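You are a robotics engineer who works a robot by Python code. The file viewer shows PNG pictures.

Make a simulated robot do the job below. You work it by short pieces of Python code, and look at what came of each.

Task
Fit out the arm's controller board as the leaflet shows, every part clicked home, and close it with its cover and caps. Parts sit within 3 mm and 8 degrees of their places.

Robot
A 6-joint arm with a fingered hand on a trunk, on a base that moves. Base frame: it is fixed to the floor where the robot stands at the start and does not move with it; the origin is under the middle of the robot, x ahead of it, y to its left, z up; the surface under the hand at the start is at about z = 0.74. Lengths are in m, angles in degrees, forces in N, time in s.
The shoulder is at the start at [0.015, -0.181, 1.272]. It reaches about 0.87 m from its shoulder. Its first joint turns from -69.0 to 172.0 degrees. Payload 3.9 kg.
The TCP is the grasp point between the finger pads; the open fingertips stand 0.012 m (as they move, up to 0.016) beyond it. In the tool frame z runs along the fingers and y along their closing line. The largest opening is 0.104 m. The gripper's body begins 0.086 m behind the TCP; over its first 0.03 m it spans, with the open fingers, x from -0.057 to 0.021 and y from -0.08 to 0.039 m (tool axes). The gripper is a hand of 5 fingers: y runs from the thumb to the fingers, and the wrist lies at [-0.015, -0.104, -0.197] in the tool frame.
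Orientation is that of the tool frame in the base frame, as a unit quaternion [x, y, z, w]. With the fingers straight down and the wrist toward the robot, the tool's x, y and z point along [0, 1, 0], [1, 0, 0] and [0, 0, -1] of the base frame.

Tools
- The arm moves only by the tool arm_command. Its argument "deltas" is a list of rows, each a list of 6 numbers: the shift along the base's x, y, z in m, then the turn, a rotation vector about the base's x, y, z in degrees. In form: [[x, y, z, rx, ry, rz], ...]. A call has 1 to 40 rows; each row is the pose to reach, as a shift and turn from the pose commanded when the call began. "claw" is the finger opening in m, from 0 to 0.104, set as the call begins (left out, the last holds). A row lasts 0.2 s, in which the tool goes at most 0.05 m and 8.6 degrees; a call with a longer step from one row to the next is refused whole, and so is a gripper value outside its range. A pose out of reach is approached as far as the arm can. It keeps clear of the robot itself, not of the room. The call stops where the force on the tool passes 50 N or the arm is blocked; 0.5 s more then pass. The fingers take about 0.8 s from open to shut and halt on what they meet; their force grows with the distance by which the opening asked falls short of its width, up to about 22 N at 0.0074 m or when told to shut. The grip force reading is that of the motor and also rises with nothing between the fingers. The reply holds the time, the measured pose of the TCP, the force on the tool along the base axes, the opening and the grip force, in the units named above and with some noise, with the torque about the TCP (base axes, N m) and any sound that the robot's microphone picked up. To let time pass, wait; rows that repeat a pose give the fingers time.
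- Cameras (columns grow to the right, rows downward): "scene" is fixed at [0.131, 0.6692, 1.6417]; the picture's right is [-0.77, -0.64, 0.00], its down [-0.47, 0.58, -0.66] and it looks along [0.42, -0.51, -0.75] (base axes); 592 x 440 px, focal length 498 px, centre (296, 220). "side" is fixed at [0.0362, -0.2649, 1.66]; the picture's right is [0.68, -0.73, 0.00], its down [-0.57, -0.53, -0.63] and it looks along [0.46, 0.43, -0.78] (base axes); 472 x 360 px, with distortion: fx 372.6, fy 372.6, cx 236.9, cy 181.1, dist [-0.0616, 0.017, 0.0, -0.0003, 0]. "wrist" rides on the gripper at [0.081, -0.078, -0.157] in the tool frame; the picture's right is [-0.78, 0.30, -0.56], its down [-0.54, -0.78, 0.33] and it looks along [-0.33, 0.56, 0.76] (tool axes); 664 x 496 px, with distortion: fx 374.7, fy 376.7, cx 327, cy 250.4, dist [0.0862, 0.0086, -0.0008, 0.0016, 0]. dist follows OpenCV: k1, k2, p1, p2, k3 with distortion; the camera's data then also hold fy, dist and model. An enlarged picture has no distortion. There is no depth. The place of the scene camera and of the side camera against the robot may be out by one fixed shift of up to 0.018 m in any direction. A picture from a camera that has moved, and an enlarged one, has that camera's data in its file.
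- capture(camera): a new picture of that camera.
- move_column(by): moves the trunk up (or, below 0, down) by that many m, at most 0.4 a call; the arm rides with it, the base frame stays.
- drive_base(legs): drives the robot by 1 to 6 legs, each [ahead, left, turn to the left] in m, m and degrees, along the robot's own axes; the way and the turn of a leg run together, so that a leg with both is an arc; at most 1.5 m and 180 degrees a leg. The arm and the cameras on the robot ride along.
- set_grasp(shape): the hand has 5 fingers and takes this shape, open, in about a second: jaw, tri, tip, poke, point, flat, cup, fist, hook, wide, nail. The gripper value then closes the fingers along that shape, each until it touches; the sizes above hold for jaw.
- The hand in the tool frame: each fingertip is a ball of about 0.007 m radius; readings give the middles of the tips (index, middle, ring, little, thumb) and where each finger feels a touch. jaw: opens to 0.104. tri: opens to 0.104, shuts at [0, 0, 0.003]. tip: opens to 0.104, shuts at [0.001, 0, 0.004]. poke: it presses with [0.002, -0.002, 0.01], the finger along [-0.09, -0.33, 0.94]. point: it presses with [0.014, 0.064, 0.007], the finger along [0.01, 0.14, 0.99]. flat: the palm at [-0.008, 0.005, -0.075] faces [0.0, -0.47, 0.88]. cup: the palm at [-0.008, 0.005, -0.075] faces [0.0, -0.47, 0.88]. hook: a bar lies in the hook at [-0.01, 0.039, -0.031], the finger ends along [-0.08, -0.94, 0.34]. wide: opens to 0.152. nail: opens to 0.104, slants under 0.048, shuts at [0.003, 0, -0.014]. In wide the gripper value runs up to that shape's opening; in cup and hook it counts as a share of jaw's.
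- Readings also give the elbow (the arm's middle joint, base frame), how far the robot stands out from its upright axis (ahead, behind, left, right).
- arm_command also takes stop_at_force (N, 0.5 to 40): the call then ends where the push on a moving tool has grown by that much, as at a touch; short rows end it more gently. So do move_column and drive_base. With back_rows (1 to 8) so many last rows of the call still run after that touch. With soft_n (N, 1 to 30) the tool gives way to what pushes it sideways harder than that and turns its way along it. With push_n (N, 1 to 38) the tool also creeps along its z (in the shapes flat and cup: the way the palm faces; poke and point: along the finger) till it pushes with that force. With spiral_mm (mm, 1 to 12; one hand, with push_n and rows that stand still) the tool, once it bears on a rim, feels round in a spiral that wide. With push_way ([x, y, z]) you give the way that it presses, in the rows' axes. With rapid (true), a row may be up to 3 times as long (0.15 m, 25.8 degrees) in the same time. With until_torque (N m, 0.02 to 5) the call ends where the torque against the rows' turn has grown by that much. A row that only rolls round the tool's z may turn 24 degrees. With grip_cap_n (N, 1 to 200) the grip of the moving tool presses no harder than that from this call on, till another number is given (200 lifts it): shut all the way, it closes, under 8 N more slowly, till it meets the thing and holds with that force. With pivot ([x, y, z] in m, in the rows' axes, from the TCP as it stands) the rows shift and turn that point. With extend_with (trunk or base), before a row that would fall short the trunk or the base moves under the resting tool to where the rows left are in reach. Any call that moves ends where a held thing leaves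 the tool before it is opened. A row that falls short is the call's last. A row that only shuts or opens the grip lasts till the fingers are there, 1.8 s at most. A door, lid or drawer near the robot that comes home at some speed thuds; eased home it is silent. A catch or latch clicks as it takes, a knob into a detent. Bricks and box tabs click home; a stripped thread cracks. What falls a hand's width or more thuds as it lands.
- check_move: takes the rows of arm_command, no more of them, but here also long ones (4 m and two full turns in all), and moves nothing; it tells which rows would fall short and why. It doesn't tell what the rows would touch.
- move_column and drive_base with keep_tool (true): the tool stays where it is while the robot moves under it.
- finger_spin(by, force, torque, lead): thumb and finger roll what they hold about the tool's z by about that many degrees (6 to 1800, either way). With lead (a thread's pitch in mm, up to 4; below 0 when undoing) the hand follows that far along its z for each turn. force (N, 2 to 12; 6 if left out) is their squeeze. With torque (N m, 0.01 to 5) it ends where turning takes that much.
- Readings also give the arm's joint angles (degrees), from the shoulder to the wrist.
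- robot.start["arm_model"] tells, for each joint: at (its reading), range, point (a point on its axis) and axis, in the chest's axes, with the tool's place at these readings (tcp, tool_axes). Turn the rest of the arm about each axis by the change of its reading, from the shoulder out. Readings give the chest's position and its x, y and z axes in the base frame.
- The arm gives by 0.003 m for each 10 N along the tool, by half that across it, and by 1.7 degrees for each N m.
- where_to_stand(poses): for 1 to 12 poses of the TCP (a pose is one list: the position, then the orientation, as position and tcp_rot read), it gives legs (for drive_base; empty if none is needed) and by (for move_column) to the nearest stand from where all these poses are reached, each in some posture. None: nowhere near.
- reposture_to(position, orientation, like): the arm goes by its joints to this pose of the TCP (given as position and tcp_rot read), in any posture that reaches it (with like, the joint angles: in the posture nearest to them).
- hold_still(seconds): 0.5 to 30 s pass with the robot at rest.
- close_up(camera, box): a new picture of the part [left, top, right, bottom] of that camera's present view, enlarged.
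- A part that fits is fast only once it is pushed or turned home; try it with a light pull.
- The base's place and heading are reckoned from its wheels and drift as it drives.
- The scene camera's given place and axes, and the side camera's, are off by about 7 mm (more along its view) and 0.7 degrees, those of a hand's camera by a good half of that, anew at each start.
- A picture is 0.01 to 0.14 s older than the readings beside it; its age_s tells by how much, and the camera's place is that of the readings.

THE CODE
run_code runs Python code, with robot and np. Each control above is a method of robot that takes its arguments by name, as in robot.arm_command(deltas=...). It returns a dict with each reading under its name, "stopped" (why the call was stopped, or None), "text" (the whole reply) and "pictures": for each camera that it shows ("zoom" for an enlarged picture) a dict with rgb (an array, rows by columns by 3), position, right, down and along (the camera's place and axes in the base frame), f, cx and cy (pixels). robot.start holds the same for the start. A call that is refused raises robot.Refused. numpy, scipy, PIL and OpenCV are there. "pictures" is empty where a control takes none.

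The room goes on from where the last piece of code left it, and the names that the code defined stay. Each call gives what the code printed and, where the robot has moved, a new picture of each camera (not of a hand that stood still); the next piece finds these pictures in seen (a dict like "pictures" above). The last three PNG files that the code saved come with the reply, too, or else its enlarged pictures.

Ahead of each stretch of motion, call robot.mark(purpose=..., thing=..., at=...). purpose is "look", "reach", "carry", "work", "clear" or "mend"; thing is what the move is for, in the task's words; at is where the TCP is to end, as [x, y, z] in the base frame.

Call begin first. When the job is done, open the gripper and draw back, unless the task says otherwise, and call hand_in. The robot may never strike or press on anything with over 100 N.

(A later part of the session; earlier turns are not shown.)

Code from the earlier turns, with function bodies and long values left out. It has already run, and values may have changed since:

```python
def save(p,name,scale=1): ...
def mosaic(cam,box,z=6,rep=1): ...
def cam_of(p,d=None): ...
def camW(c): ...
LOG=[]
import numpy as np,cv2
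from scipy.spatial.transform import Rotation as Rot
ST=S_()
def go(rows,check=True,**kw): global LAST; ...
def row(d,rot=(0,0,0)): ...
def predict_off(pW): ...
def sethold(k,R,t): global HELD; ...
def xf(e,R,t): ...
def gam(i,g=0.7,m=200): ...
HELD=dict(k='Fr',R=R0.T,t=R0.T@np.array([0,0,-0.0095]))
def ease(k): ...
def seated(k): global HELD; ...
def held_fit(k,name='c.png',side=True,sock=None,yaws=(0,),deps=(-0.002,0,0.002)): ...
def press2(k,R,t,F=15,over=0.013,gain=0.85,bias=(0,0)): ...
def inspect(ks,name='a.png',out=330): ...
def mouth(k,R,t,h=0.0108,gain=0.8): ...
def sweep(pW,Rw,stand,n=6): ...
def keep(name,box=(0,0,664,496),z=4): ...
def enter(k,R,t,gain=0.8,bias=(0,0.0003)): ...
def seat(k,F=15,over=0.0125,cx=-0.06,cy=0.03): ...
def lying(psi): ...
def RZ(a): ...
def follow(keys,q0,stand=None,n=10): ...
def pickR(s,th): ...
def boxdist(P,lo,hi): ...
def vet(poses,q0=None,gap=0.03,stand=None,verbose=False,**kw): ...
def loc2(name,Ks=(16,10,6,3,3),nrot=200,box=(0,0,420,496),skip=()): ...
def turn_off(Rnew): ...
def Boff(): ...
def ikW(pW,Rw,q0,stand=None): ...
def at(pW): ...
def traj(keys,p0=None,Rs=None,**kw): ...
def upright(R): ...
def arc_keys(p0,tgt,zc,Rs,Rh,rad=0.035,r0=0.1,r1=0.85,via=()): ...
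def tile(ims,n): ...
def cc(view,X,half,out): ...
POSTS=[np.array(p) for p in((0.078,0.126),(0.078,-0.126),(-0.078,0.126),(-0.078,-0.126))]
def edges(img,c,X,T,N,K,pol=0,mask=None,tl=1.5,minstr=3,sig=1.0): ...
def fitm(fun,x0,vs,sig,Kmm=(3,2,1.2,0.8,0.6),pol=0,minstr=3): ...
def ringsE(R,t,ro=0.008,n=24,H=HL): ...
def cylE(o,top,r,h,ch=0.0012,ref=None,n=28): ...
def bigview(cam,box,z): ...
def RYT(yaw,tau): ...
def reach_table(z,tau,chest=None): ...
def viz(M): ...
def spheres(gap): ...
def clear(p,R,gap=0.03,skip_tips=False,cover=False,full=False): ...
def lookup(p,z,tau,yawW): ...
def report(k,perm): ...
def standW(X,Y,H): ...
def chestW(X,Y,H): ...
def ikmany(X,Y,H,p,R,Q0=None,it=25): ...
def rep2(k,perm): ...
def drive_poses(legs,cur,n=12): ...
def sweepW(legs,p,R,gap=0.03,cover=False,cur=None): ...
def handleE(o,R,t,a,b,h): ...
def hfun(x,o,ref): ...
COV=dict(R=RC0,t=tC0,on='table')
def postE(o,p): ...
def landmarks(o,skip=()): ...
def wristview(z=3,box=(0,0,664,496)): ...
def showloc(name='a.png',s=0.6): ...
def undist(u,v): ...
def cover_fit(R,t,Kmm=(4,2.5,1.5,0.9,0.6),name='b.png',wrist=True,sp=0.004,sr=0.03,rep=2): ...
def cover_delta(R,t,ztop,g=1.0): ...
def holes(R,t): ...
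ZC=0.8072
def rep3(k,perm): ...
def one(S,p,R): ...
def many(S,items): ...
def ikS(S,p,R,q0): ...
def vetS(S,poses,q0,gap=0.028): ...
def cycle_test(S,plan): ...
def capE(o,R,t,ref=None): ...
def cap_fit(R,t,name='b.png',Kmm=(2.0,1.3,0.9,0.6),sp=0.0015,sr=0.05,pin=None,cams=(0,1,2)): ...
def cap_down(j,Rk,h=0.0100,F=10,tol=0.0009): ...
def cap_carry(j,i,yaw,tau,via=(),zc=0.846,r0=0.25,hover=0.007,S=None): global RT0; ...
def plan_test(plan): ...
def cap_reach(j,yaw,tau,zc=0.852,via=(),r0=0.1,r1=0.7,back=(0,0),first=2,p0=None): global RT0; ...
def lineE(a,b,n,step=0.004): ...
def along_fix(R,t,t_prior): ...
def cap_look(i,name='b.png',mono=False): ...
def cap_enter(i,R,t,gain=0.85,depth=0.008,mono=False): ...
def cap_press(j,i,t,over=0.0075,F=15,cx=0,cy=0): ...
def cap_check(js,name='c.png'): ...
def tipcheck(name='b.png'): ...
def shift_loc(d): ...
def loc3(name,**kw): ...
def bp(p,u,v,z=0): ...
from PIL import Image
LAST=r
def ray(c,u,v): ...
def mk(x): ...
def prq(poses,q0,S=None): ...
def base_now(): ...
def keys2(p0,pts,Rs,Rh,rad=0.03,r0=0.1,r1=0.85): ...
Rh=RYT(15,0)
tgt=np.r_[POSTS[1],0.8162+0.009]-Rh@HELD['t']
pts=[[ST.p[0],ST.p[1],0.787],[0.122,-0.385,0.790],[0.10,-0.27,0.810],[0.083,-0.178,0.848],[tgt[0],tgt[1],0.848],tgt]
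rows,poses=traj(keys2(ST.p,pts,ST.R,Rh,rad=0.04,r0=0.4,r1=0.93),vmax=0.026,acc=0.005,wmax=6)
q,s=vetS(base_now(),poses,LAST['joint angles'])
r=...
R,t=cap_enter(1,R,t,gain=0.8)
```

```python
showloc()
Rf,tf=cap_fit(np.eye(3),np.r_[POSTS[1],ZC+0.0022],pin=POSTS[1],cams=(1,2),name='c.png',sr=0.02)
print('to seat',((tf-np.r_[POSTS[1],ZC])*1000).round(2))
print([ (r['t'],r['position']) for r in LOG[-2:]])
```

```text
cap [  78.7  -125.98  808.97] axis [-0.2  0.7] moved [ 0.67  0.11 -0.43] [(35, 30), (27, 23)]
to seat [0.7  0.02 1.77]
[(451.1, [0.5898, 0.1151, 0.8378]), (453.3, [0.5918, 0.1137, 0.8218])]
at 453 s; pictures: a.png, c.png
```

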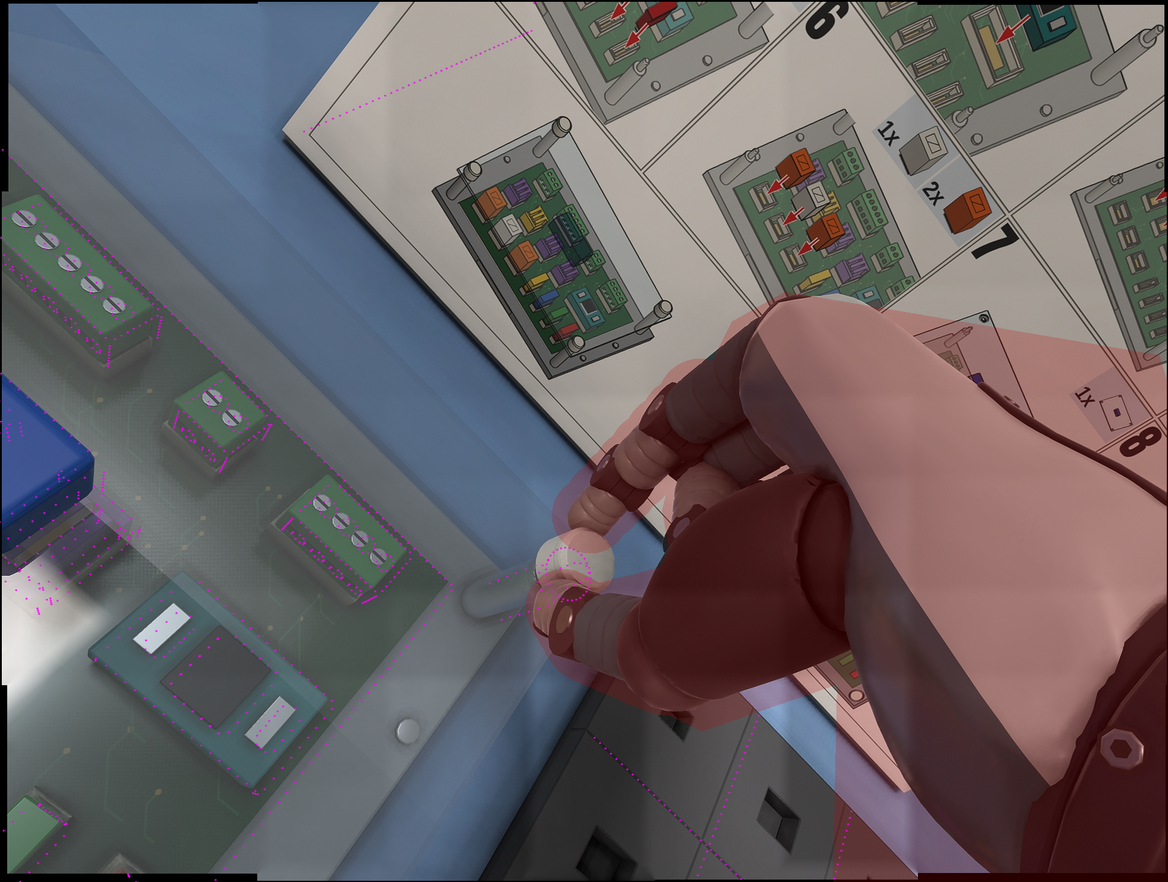

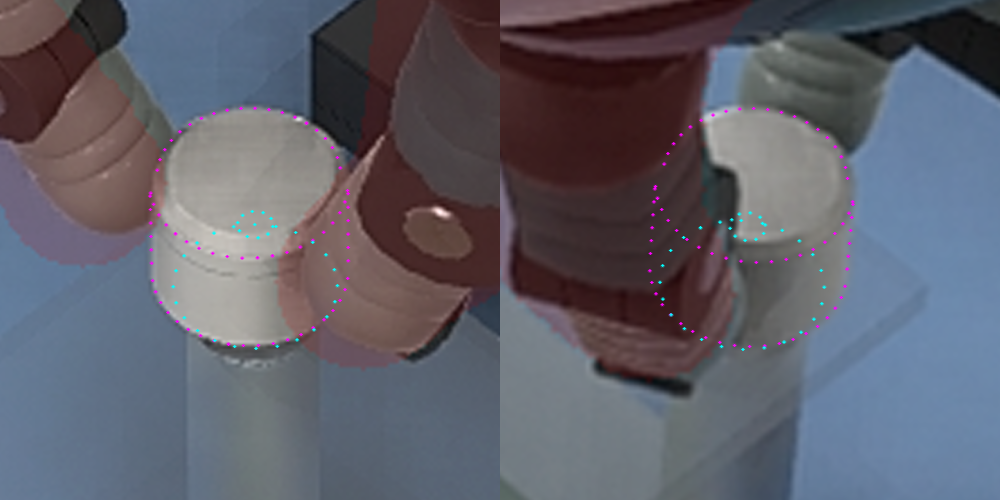

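```python
ROT0=Rot.from_rotvec([-0.27,0.12,1.11],degrees=True).as_matrix()
shift_loc((tf-ST.R@np.array([-0.00093,-0.00152,0.00959]))-ST.p)
loc3('cap',Ks=(10,6,4,3));sethold('cap',Rf,tf);print(HELD['t']*1000)
r=go([row([-0.0004,0,0])]*2,claw=0.0,grip_cap_n=14)
print(r['gripper_force'],r['fingertips'])
if r['gripper_force']>8:
    ok=cap_press(3,1,tf,over=0.0075,F=15);print(ok,LAST.get('mean force'))
Rf,tf=cap_fit(np.eye(3),np.r_[POSTS[1],ZC+0.001],pin=POSTS[1],cams=(1,2),name='c.png',sr=0.02)
print('to seat',((tf-np.r_[POSTS[1],ZC])*1000).round(2))
```

```text
loc cap: pinch [  79.7  -124.51  818.33] tilt [0.05 0.11 0.13] boff [-0.4 13.4  0.7] rot [-0.35  0.16  1.02] n 535 inl 428 med 0.54
[-1.1676 -1.3392  9.3602]
t 454.9 F [-0.6, 0.7, 1.8] gap 0.0145 grip 9.5 q [-4.9, 23.8, 0.0, 108.8, 3.9, -69.8, 34.4] touch [(0, [-0.0005, 0.0091, 0.0046]), (4, [-0.0001, -0.0096, 0.0034])]
9.5 [[0.0012, 0.0134, 0.0034], [-0.0081, -0.0026, -0.0587], [-0.0246, -0.0049, -0.0651], [-0.0374, -0.0047, -0.0701], [0.0005, -0.0148, 0.0031]]
t 456.8 F [-2.3, -1.8, 13.4] gap 0.0145 grip 14.8 q [-4.7, 23.2, 0.0, 107.7, 3.3, -68.7, 34.0] HEARD snap touch [(0, [0.003, 0.008, 0.0051]), (4, [0.0012, -0.012, 0.0036])]
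t 458.5 F [-0.39, 1.68, -2.91] gap 0.0127 grip 15.3 q [-4.8, 23.5, 0.0, 108.7, 3.7, -69.8, 34.2] touch [(0, [-0.0006, 0.0086, 0.0039]), (4, [0.0019, -0.0103, 0.0042])]
loc pulled: pinch [  79.31 -124.56  816.99] tilt [0.01 0.2  0.16] boff [-1.  13.4  0.8] rot [-0.28  0.19  1.03] n 529 inl 437 med 0.52
True [-0.39, 1.68, -2.91]
cap [  78.28 -126.05  807.95] axis [0.1 0.8] moved [ 0.28  0.04 -0.25] [(31, 26), (33, 31)]
to seat [ 0.28 -0.05  0.75]
at 458 s; pictures: scene, wrist, side, c.png
```

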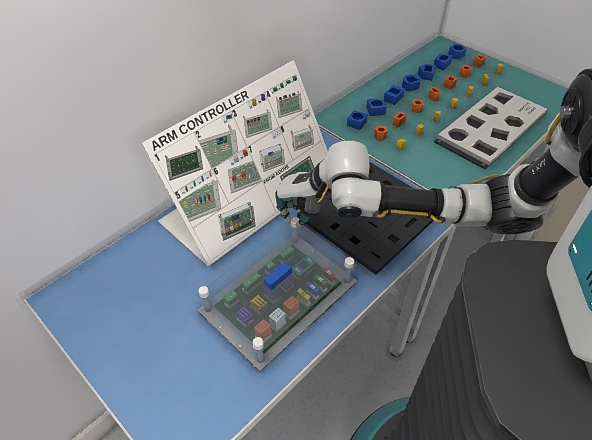

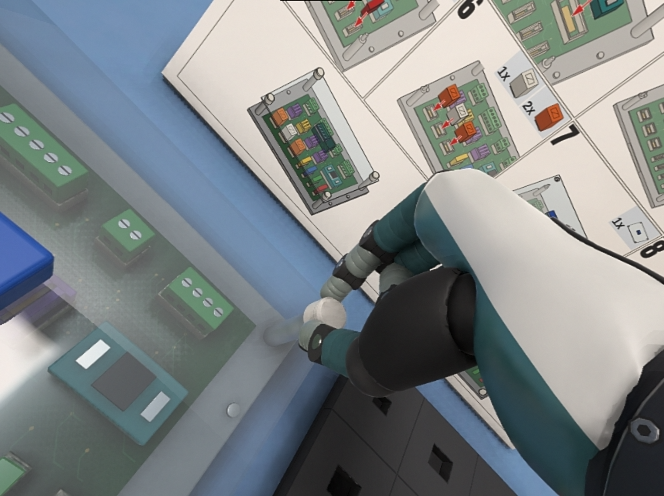

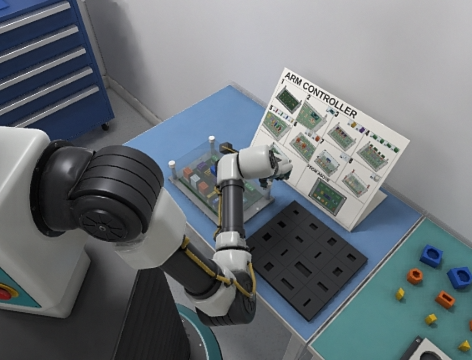

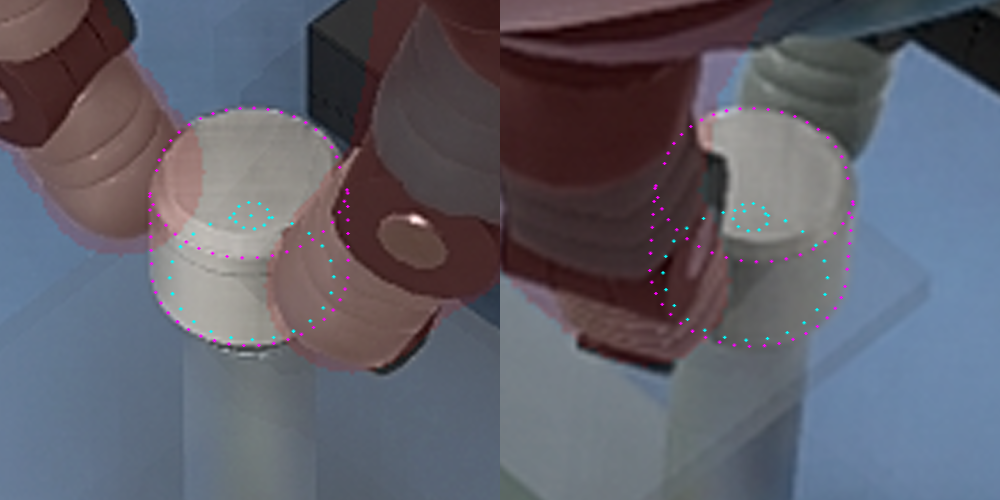

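```python
for end,Re in[((0.08,-0.20,0.88),RYT(15,-15)),((0.08,-0.22,0.90),RYT(15,-25)),((0.06,-0.24,0.90),RYT(15,-25)),((0.08,-0.18,0.92),RYT(15,-20)),((0.09,-0.16,0.93),RYT(15,-10)),((0.08,-0.25,0.87),RYT(5,-20))]:
    pts=[[ST.p[0],ST.p[1],0.865],list(end)]
    rows,poses=traj(keys2(ST.p,pts,ST.R,Re,rad=0.025,r0=0.25,r1=1.0),vmax=0.024,acc=0.007,wmax=6)
    print(end,vetS(base_now(),poses,LAST['joint angles'])[1],clear(np.array(end),Re,0.04,False,cover=True))
```

```text
(0.08, -0.2, 0.88) n 9 m 20 dq 4 q [-11, 36, 120, 2, -82, 36] cl (29, 'parts', 5) [(82, 'posts', 0), (85, 'cover', 0)]
(0.08, -0.22, 0.9) n 10 m 19 dq 4 q [-9, 33, 120, -7, -89, 28] cl (29, 'parts', 5) [(110, 'posts', 0), (112, 'cover', 0)]
(0.06, -0.24, 0.9) n 11 m 14 dq 4 q [-17, 40, 125, -4, -88, 36] cl (29, 'parts', 5) [(122, 'posts', 0), (125, 'cover', 0)]
(0.08, -0.18, 0.92) n 9 m 17 dq 5 q [-1, 27, 121, -7, -93, 24] cl (29, 'parts', 5) [(105, 'posts', 0), (112, 'cover', 0)]
(0.09, -0.16, 0.93) n 9 m 17 dq 4 q [-1, 35, 122, 7, -91, 34] cl (29, 'parts', 5) [(110, 'posts', 5), (119, 'cover', 5)]
(0.08, -0.25, 0.87) n 11 m 22 dq 4 q [-14, 39, 117, -2, -85, 45] cl (29, 'parts', 5) [(105, 'leaflet', 1), (107, 'tray', 0)]
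at 458 s; pictures: none, as the robot has not moved
```

```python
end=np.array([0.075,-0.235,0.895]);Re=RYT(15,-24)
pts=[[ST.p[0],ST.p[1],0.865],list(end)]
rows,poses=traj(keys2(ST.p,pts,ST.R,Re,rad=0.025,r0=0.25,r1=1.0),vmax=0.024,acc=0.007,wmax=6)
q,s=vetS(base_now(),poses,LAST['joint angles']);print(s);assert ' m -' not in s
robot.mark(purpose='clear',thing='cap',at=at(end))
r=go([row([0,0,0])]*2+rows+rows[-1:],claw=0.04)
print(r['stopped'])
cap_check([(1,0),(3,1),(2,2),(0,3)])
print(COV)
```

```text
n 10 m 18 dq 4 q [-14, 39, 122, -3, -86, 35] cl (29, 'parts', 5)
t 462.3 F [0.6, -0.3, -1.1] gap 0.0411 grip 0.2 q [-12.9, 38.2, 0.0, 121.9, -3.4, -86.9, 33.7]
None
cap on post 0 from seat [ 0.14 -0.05  0.88] tilt [-0.2 -0. ] [(65, 57), (62, 61)]
cap on post 1 from seat [0.38 0.04 0.74] tilt [-0.1 -0.1] [(63, 57), (62, 61)]
cap on post 2 from seat [0.26 0.06 1.02] tilt [0.2 0.3] [(61, 50), (64, 62)]
cap on post 3 from seat [0.48 0.04 0.86] tilt [-0.4 -0.1] [(62, 55), (54, 50)]
{'R': array([[ 1.    , -0.0053,  0.0007],
       [ 0.0053,  1.    , -0.0005],
       [-0.0007,  0.0005,  1.    ]]), 't': array([ 0.0007, -0.0005,  0.8073]), 'on': 'posts'}
at 462 s; pictures: scene, wrist, side, c.png
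```

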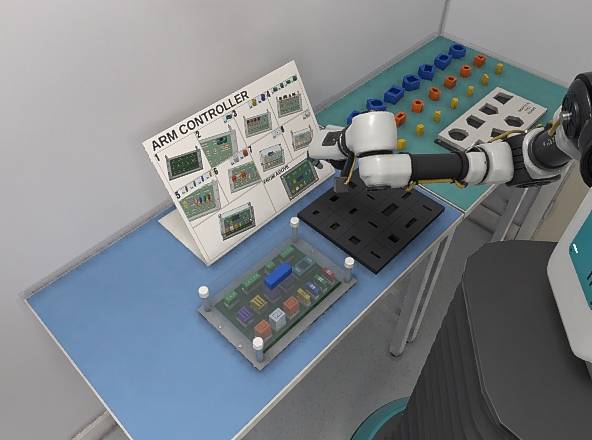

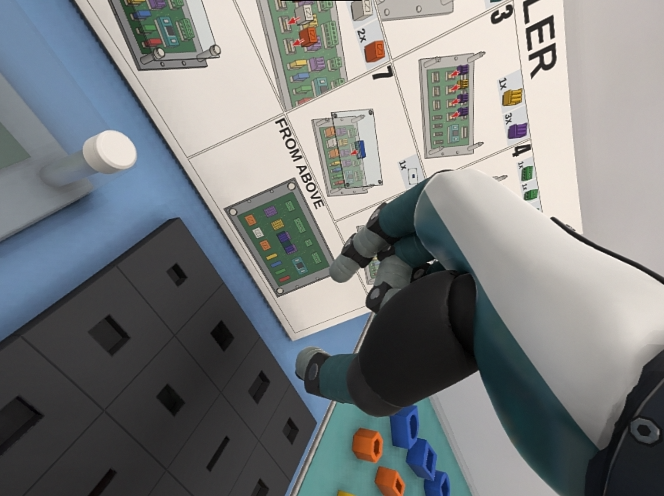

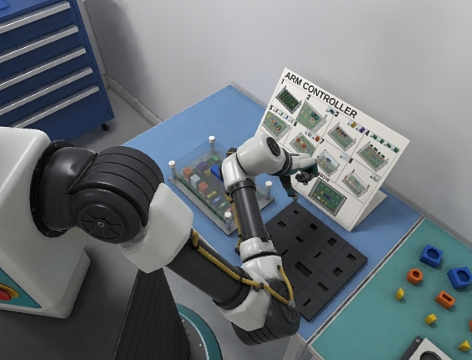

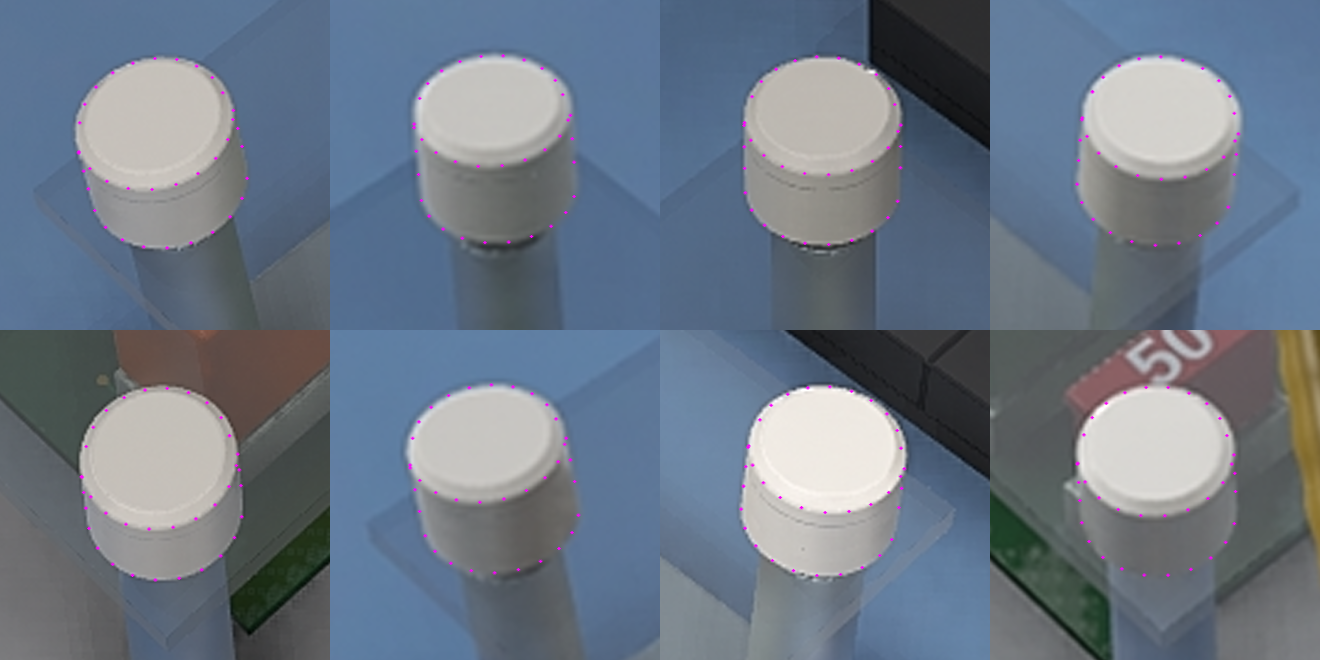

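```python
def rect(cam,O,U,V,w,h,s=3500,box=None):
    p=mosaic(cam,box,z=5);c=camW(cam_of(p));return p,c
p=mosaic('scene',[185,210,365,375],z=5);save(gam(p['rgb'],0.85,225),'a.png')
z=robot.close_up(camera='wrist',box=[195,165,375,310]);im=z['pictures']['zoom']['rgb']
Image.fromarray(im).resize((int(im.shape[1]*1.4),int(im.shape[0]*1.4))).save('b.png')
a=robot.start['pictures']['scene']['rgb'];b=robot.capture(camera='scene')['pictures']['scene']['rgb']
a2=robot.start['pictures']['side']['rgb'];b2=robot.capture(camera='side')['pictures']['side']['rgb']
top=np.hstack([a,b]);bot=np.zeros((360,top.shape[1],3),np.uint8);bot[:,:472]=a2;bot[:,592:592+472]=b2
Image.fromarray(np.vstack([top,bot])).save('c.png')
```

```text
at 462 s; pictures: a.png, b.png, c.png
```

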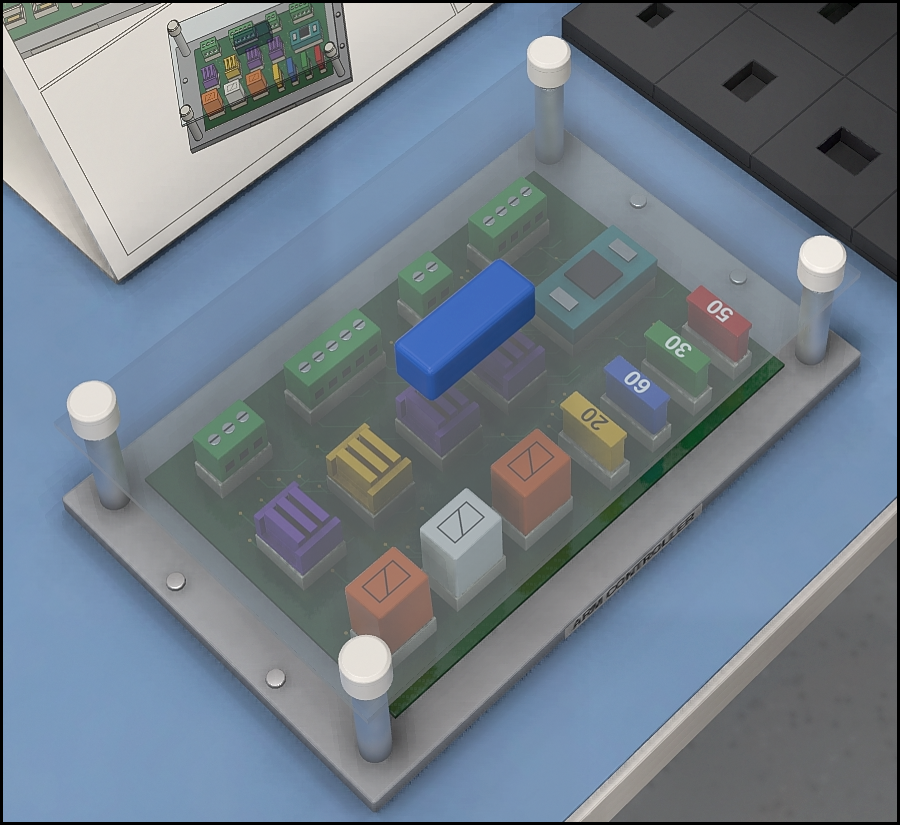

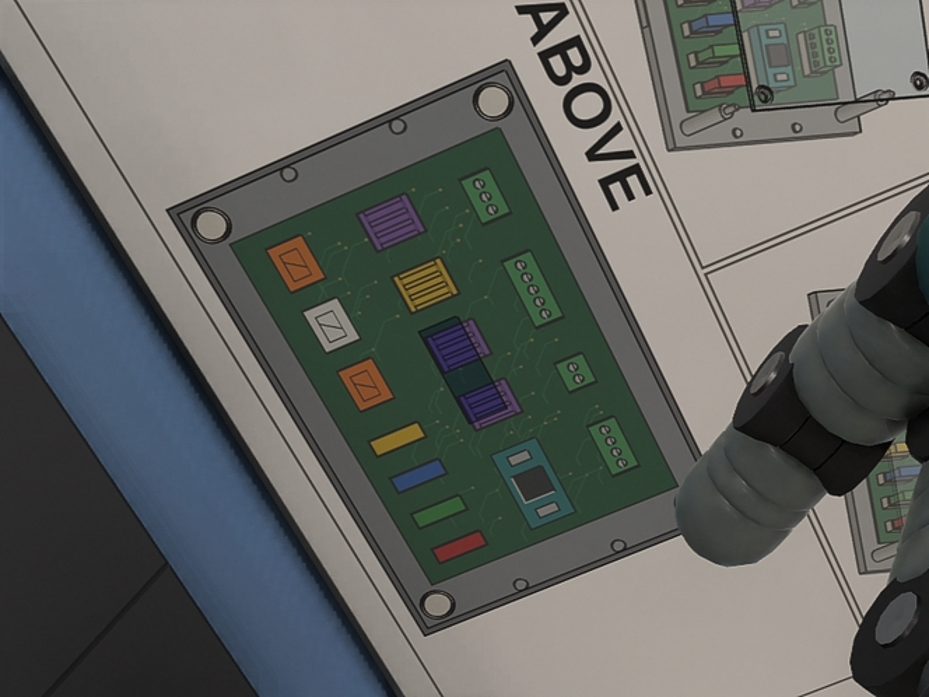

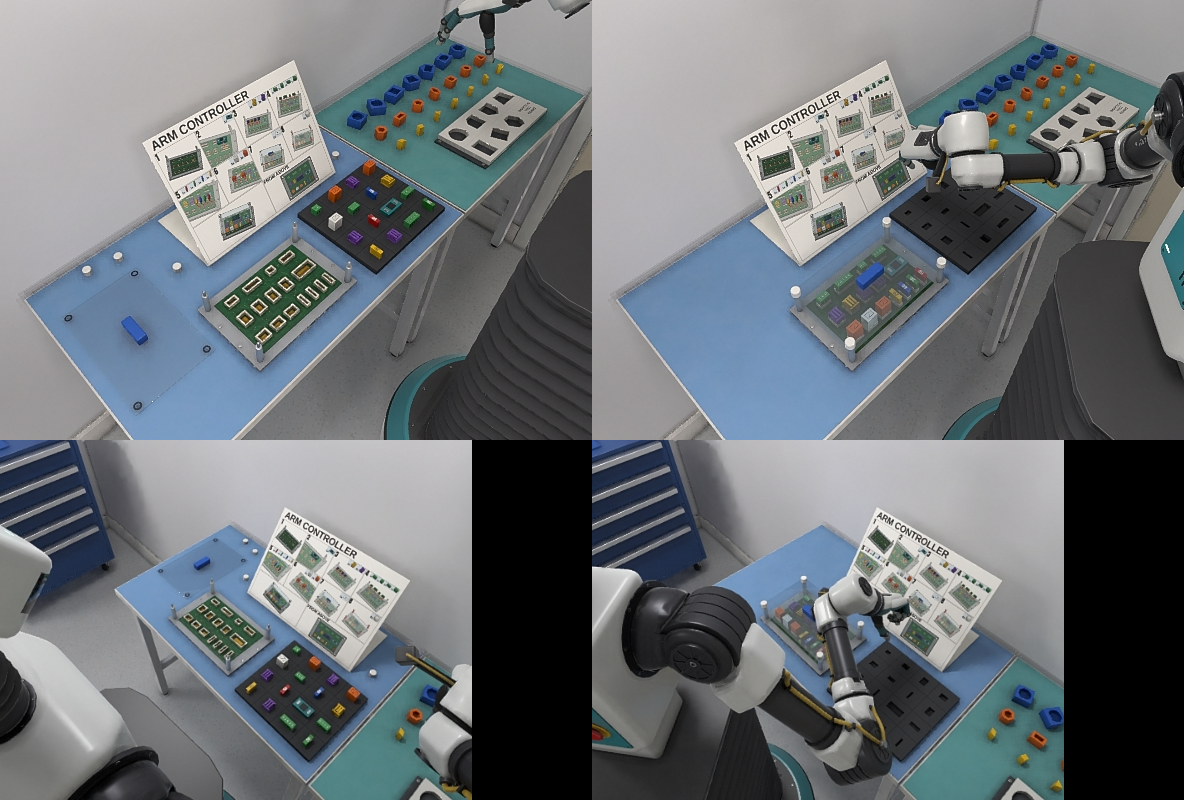

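Request:
hand_in()

```text
Handed in.
```

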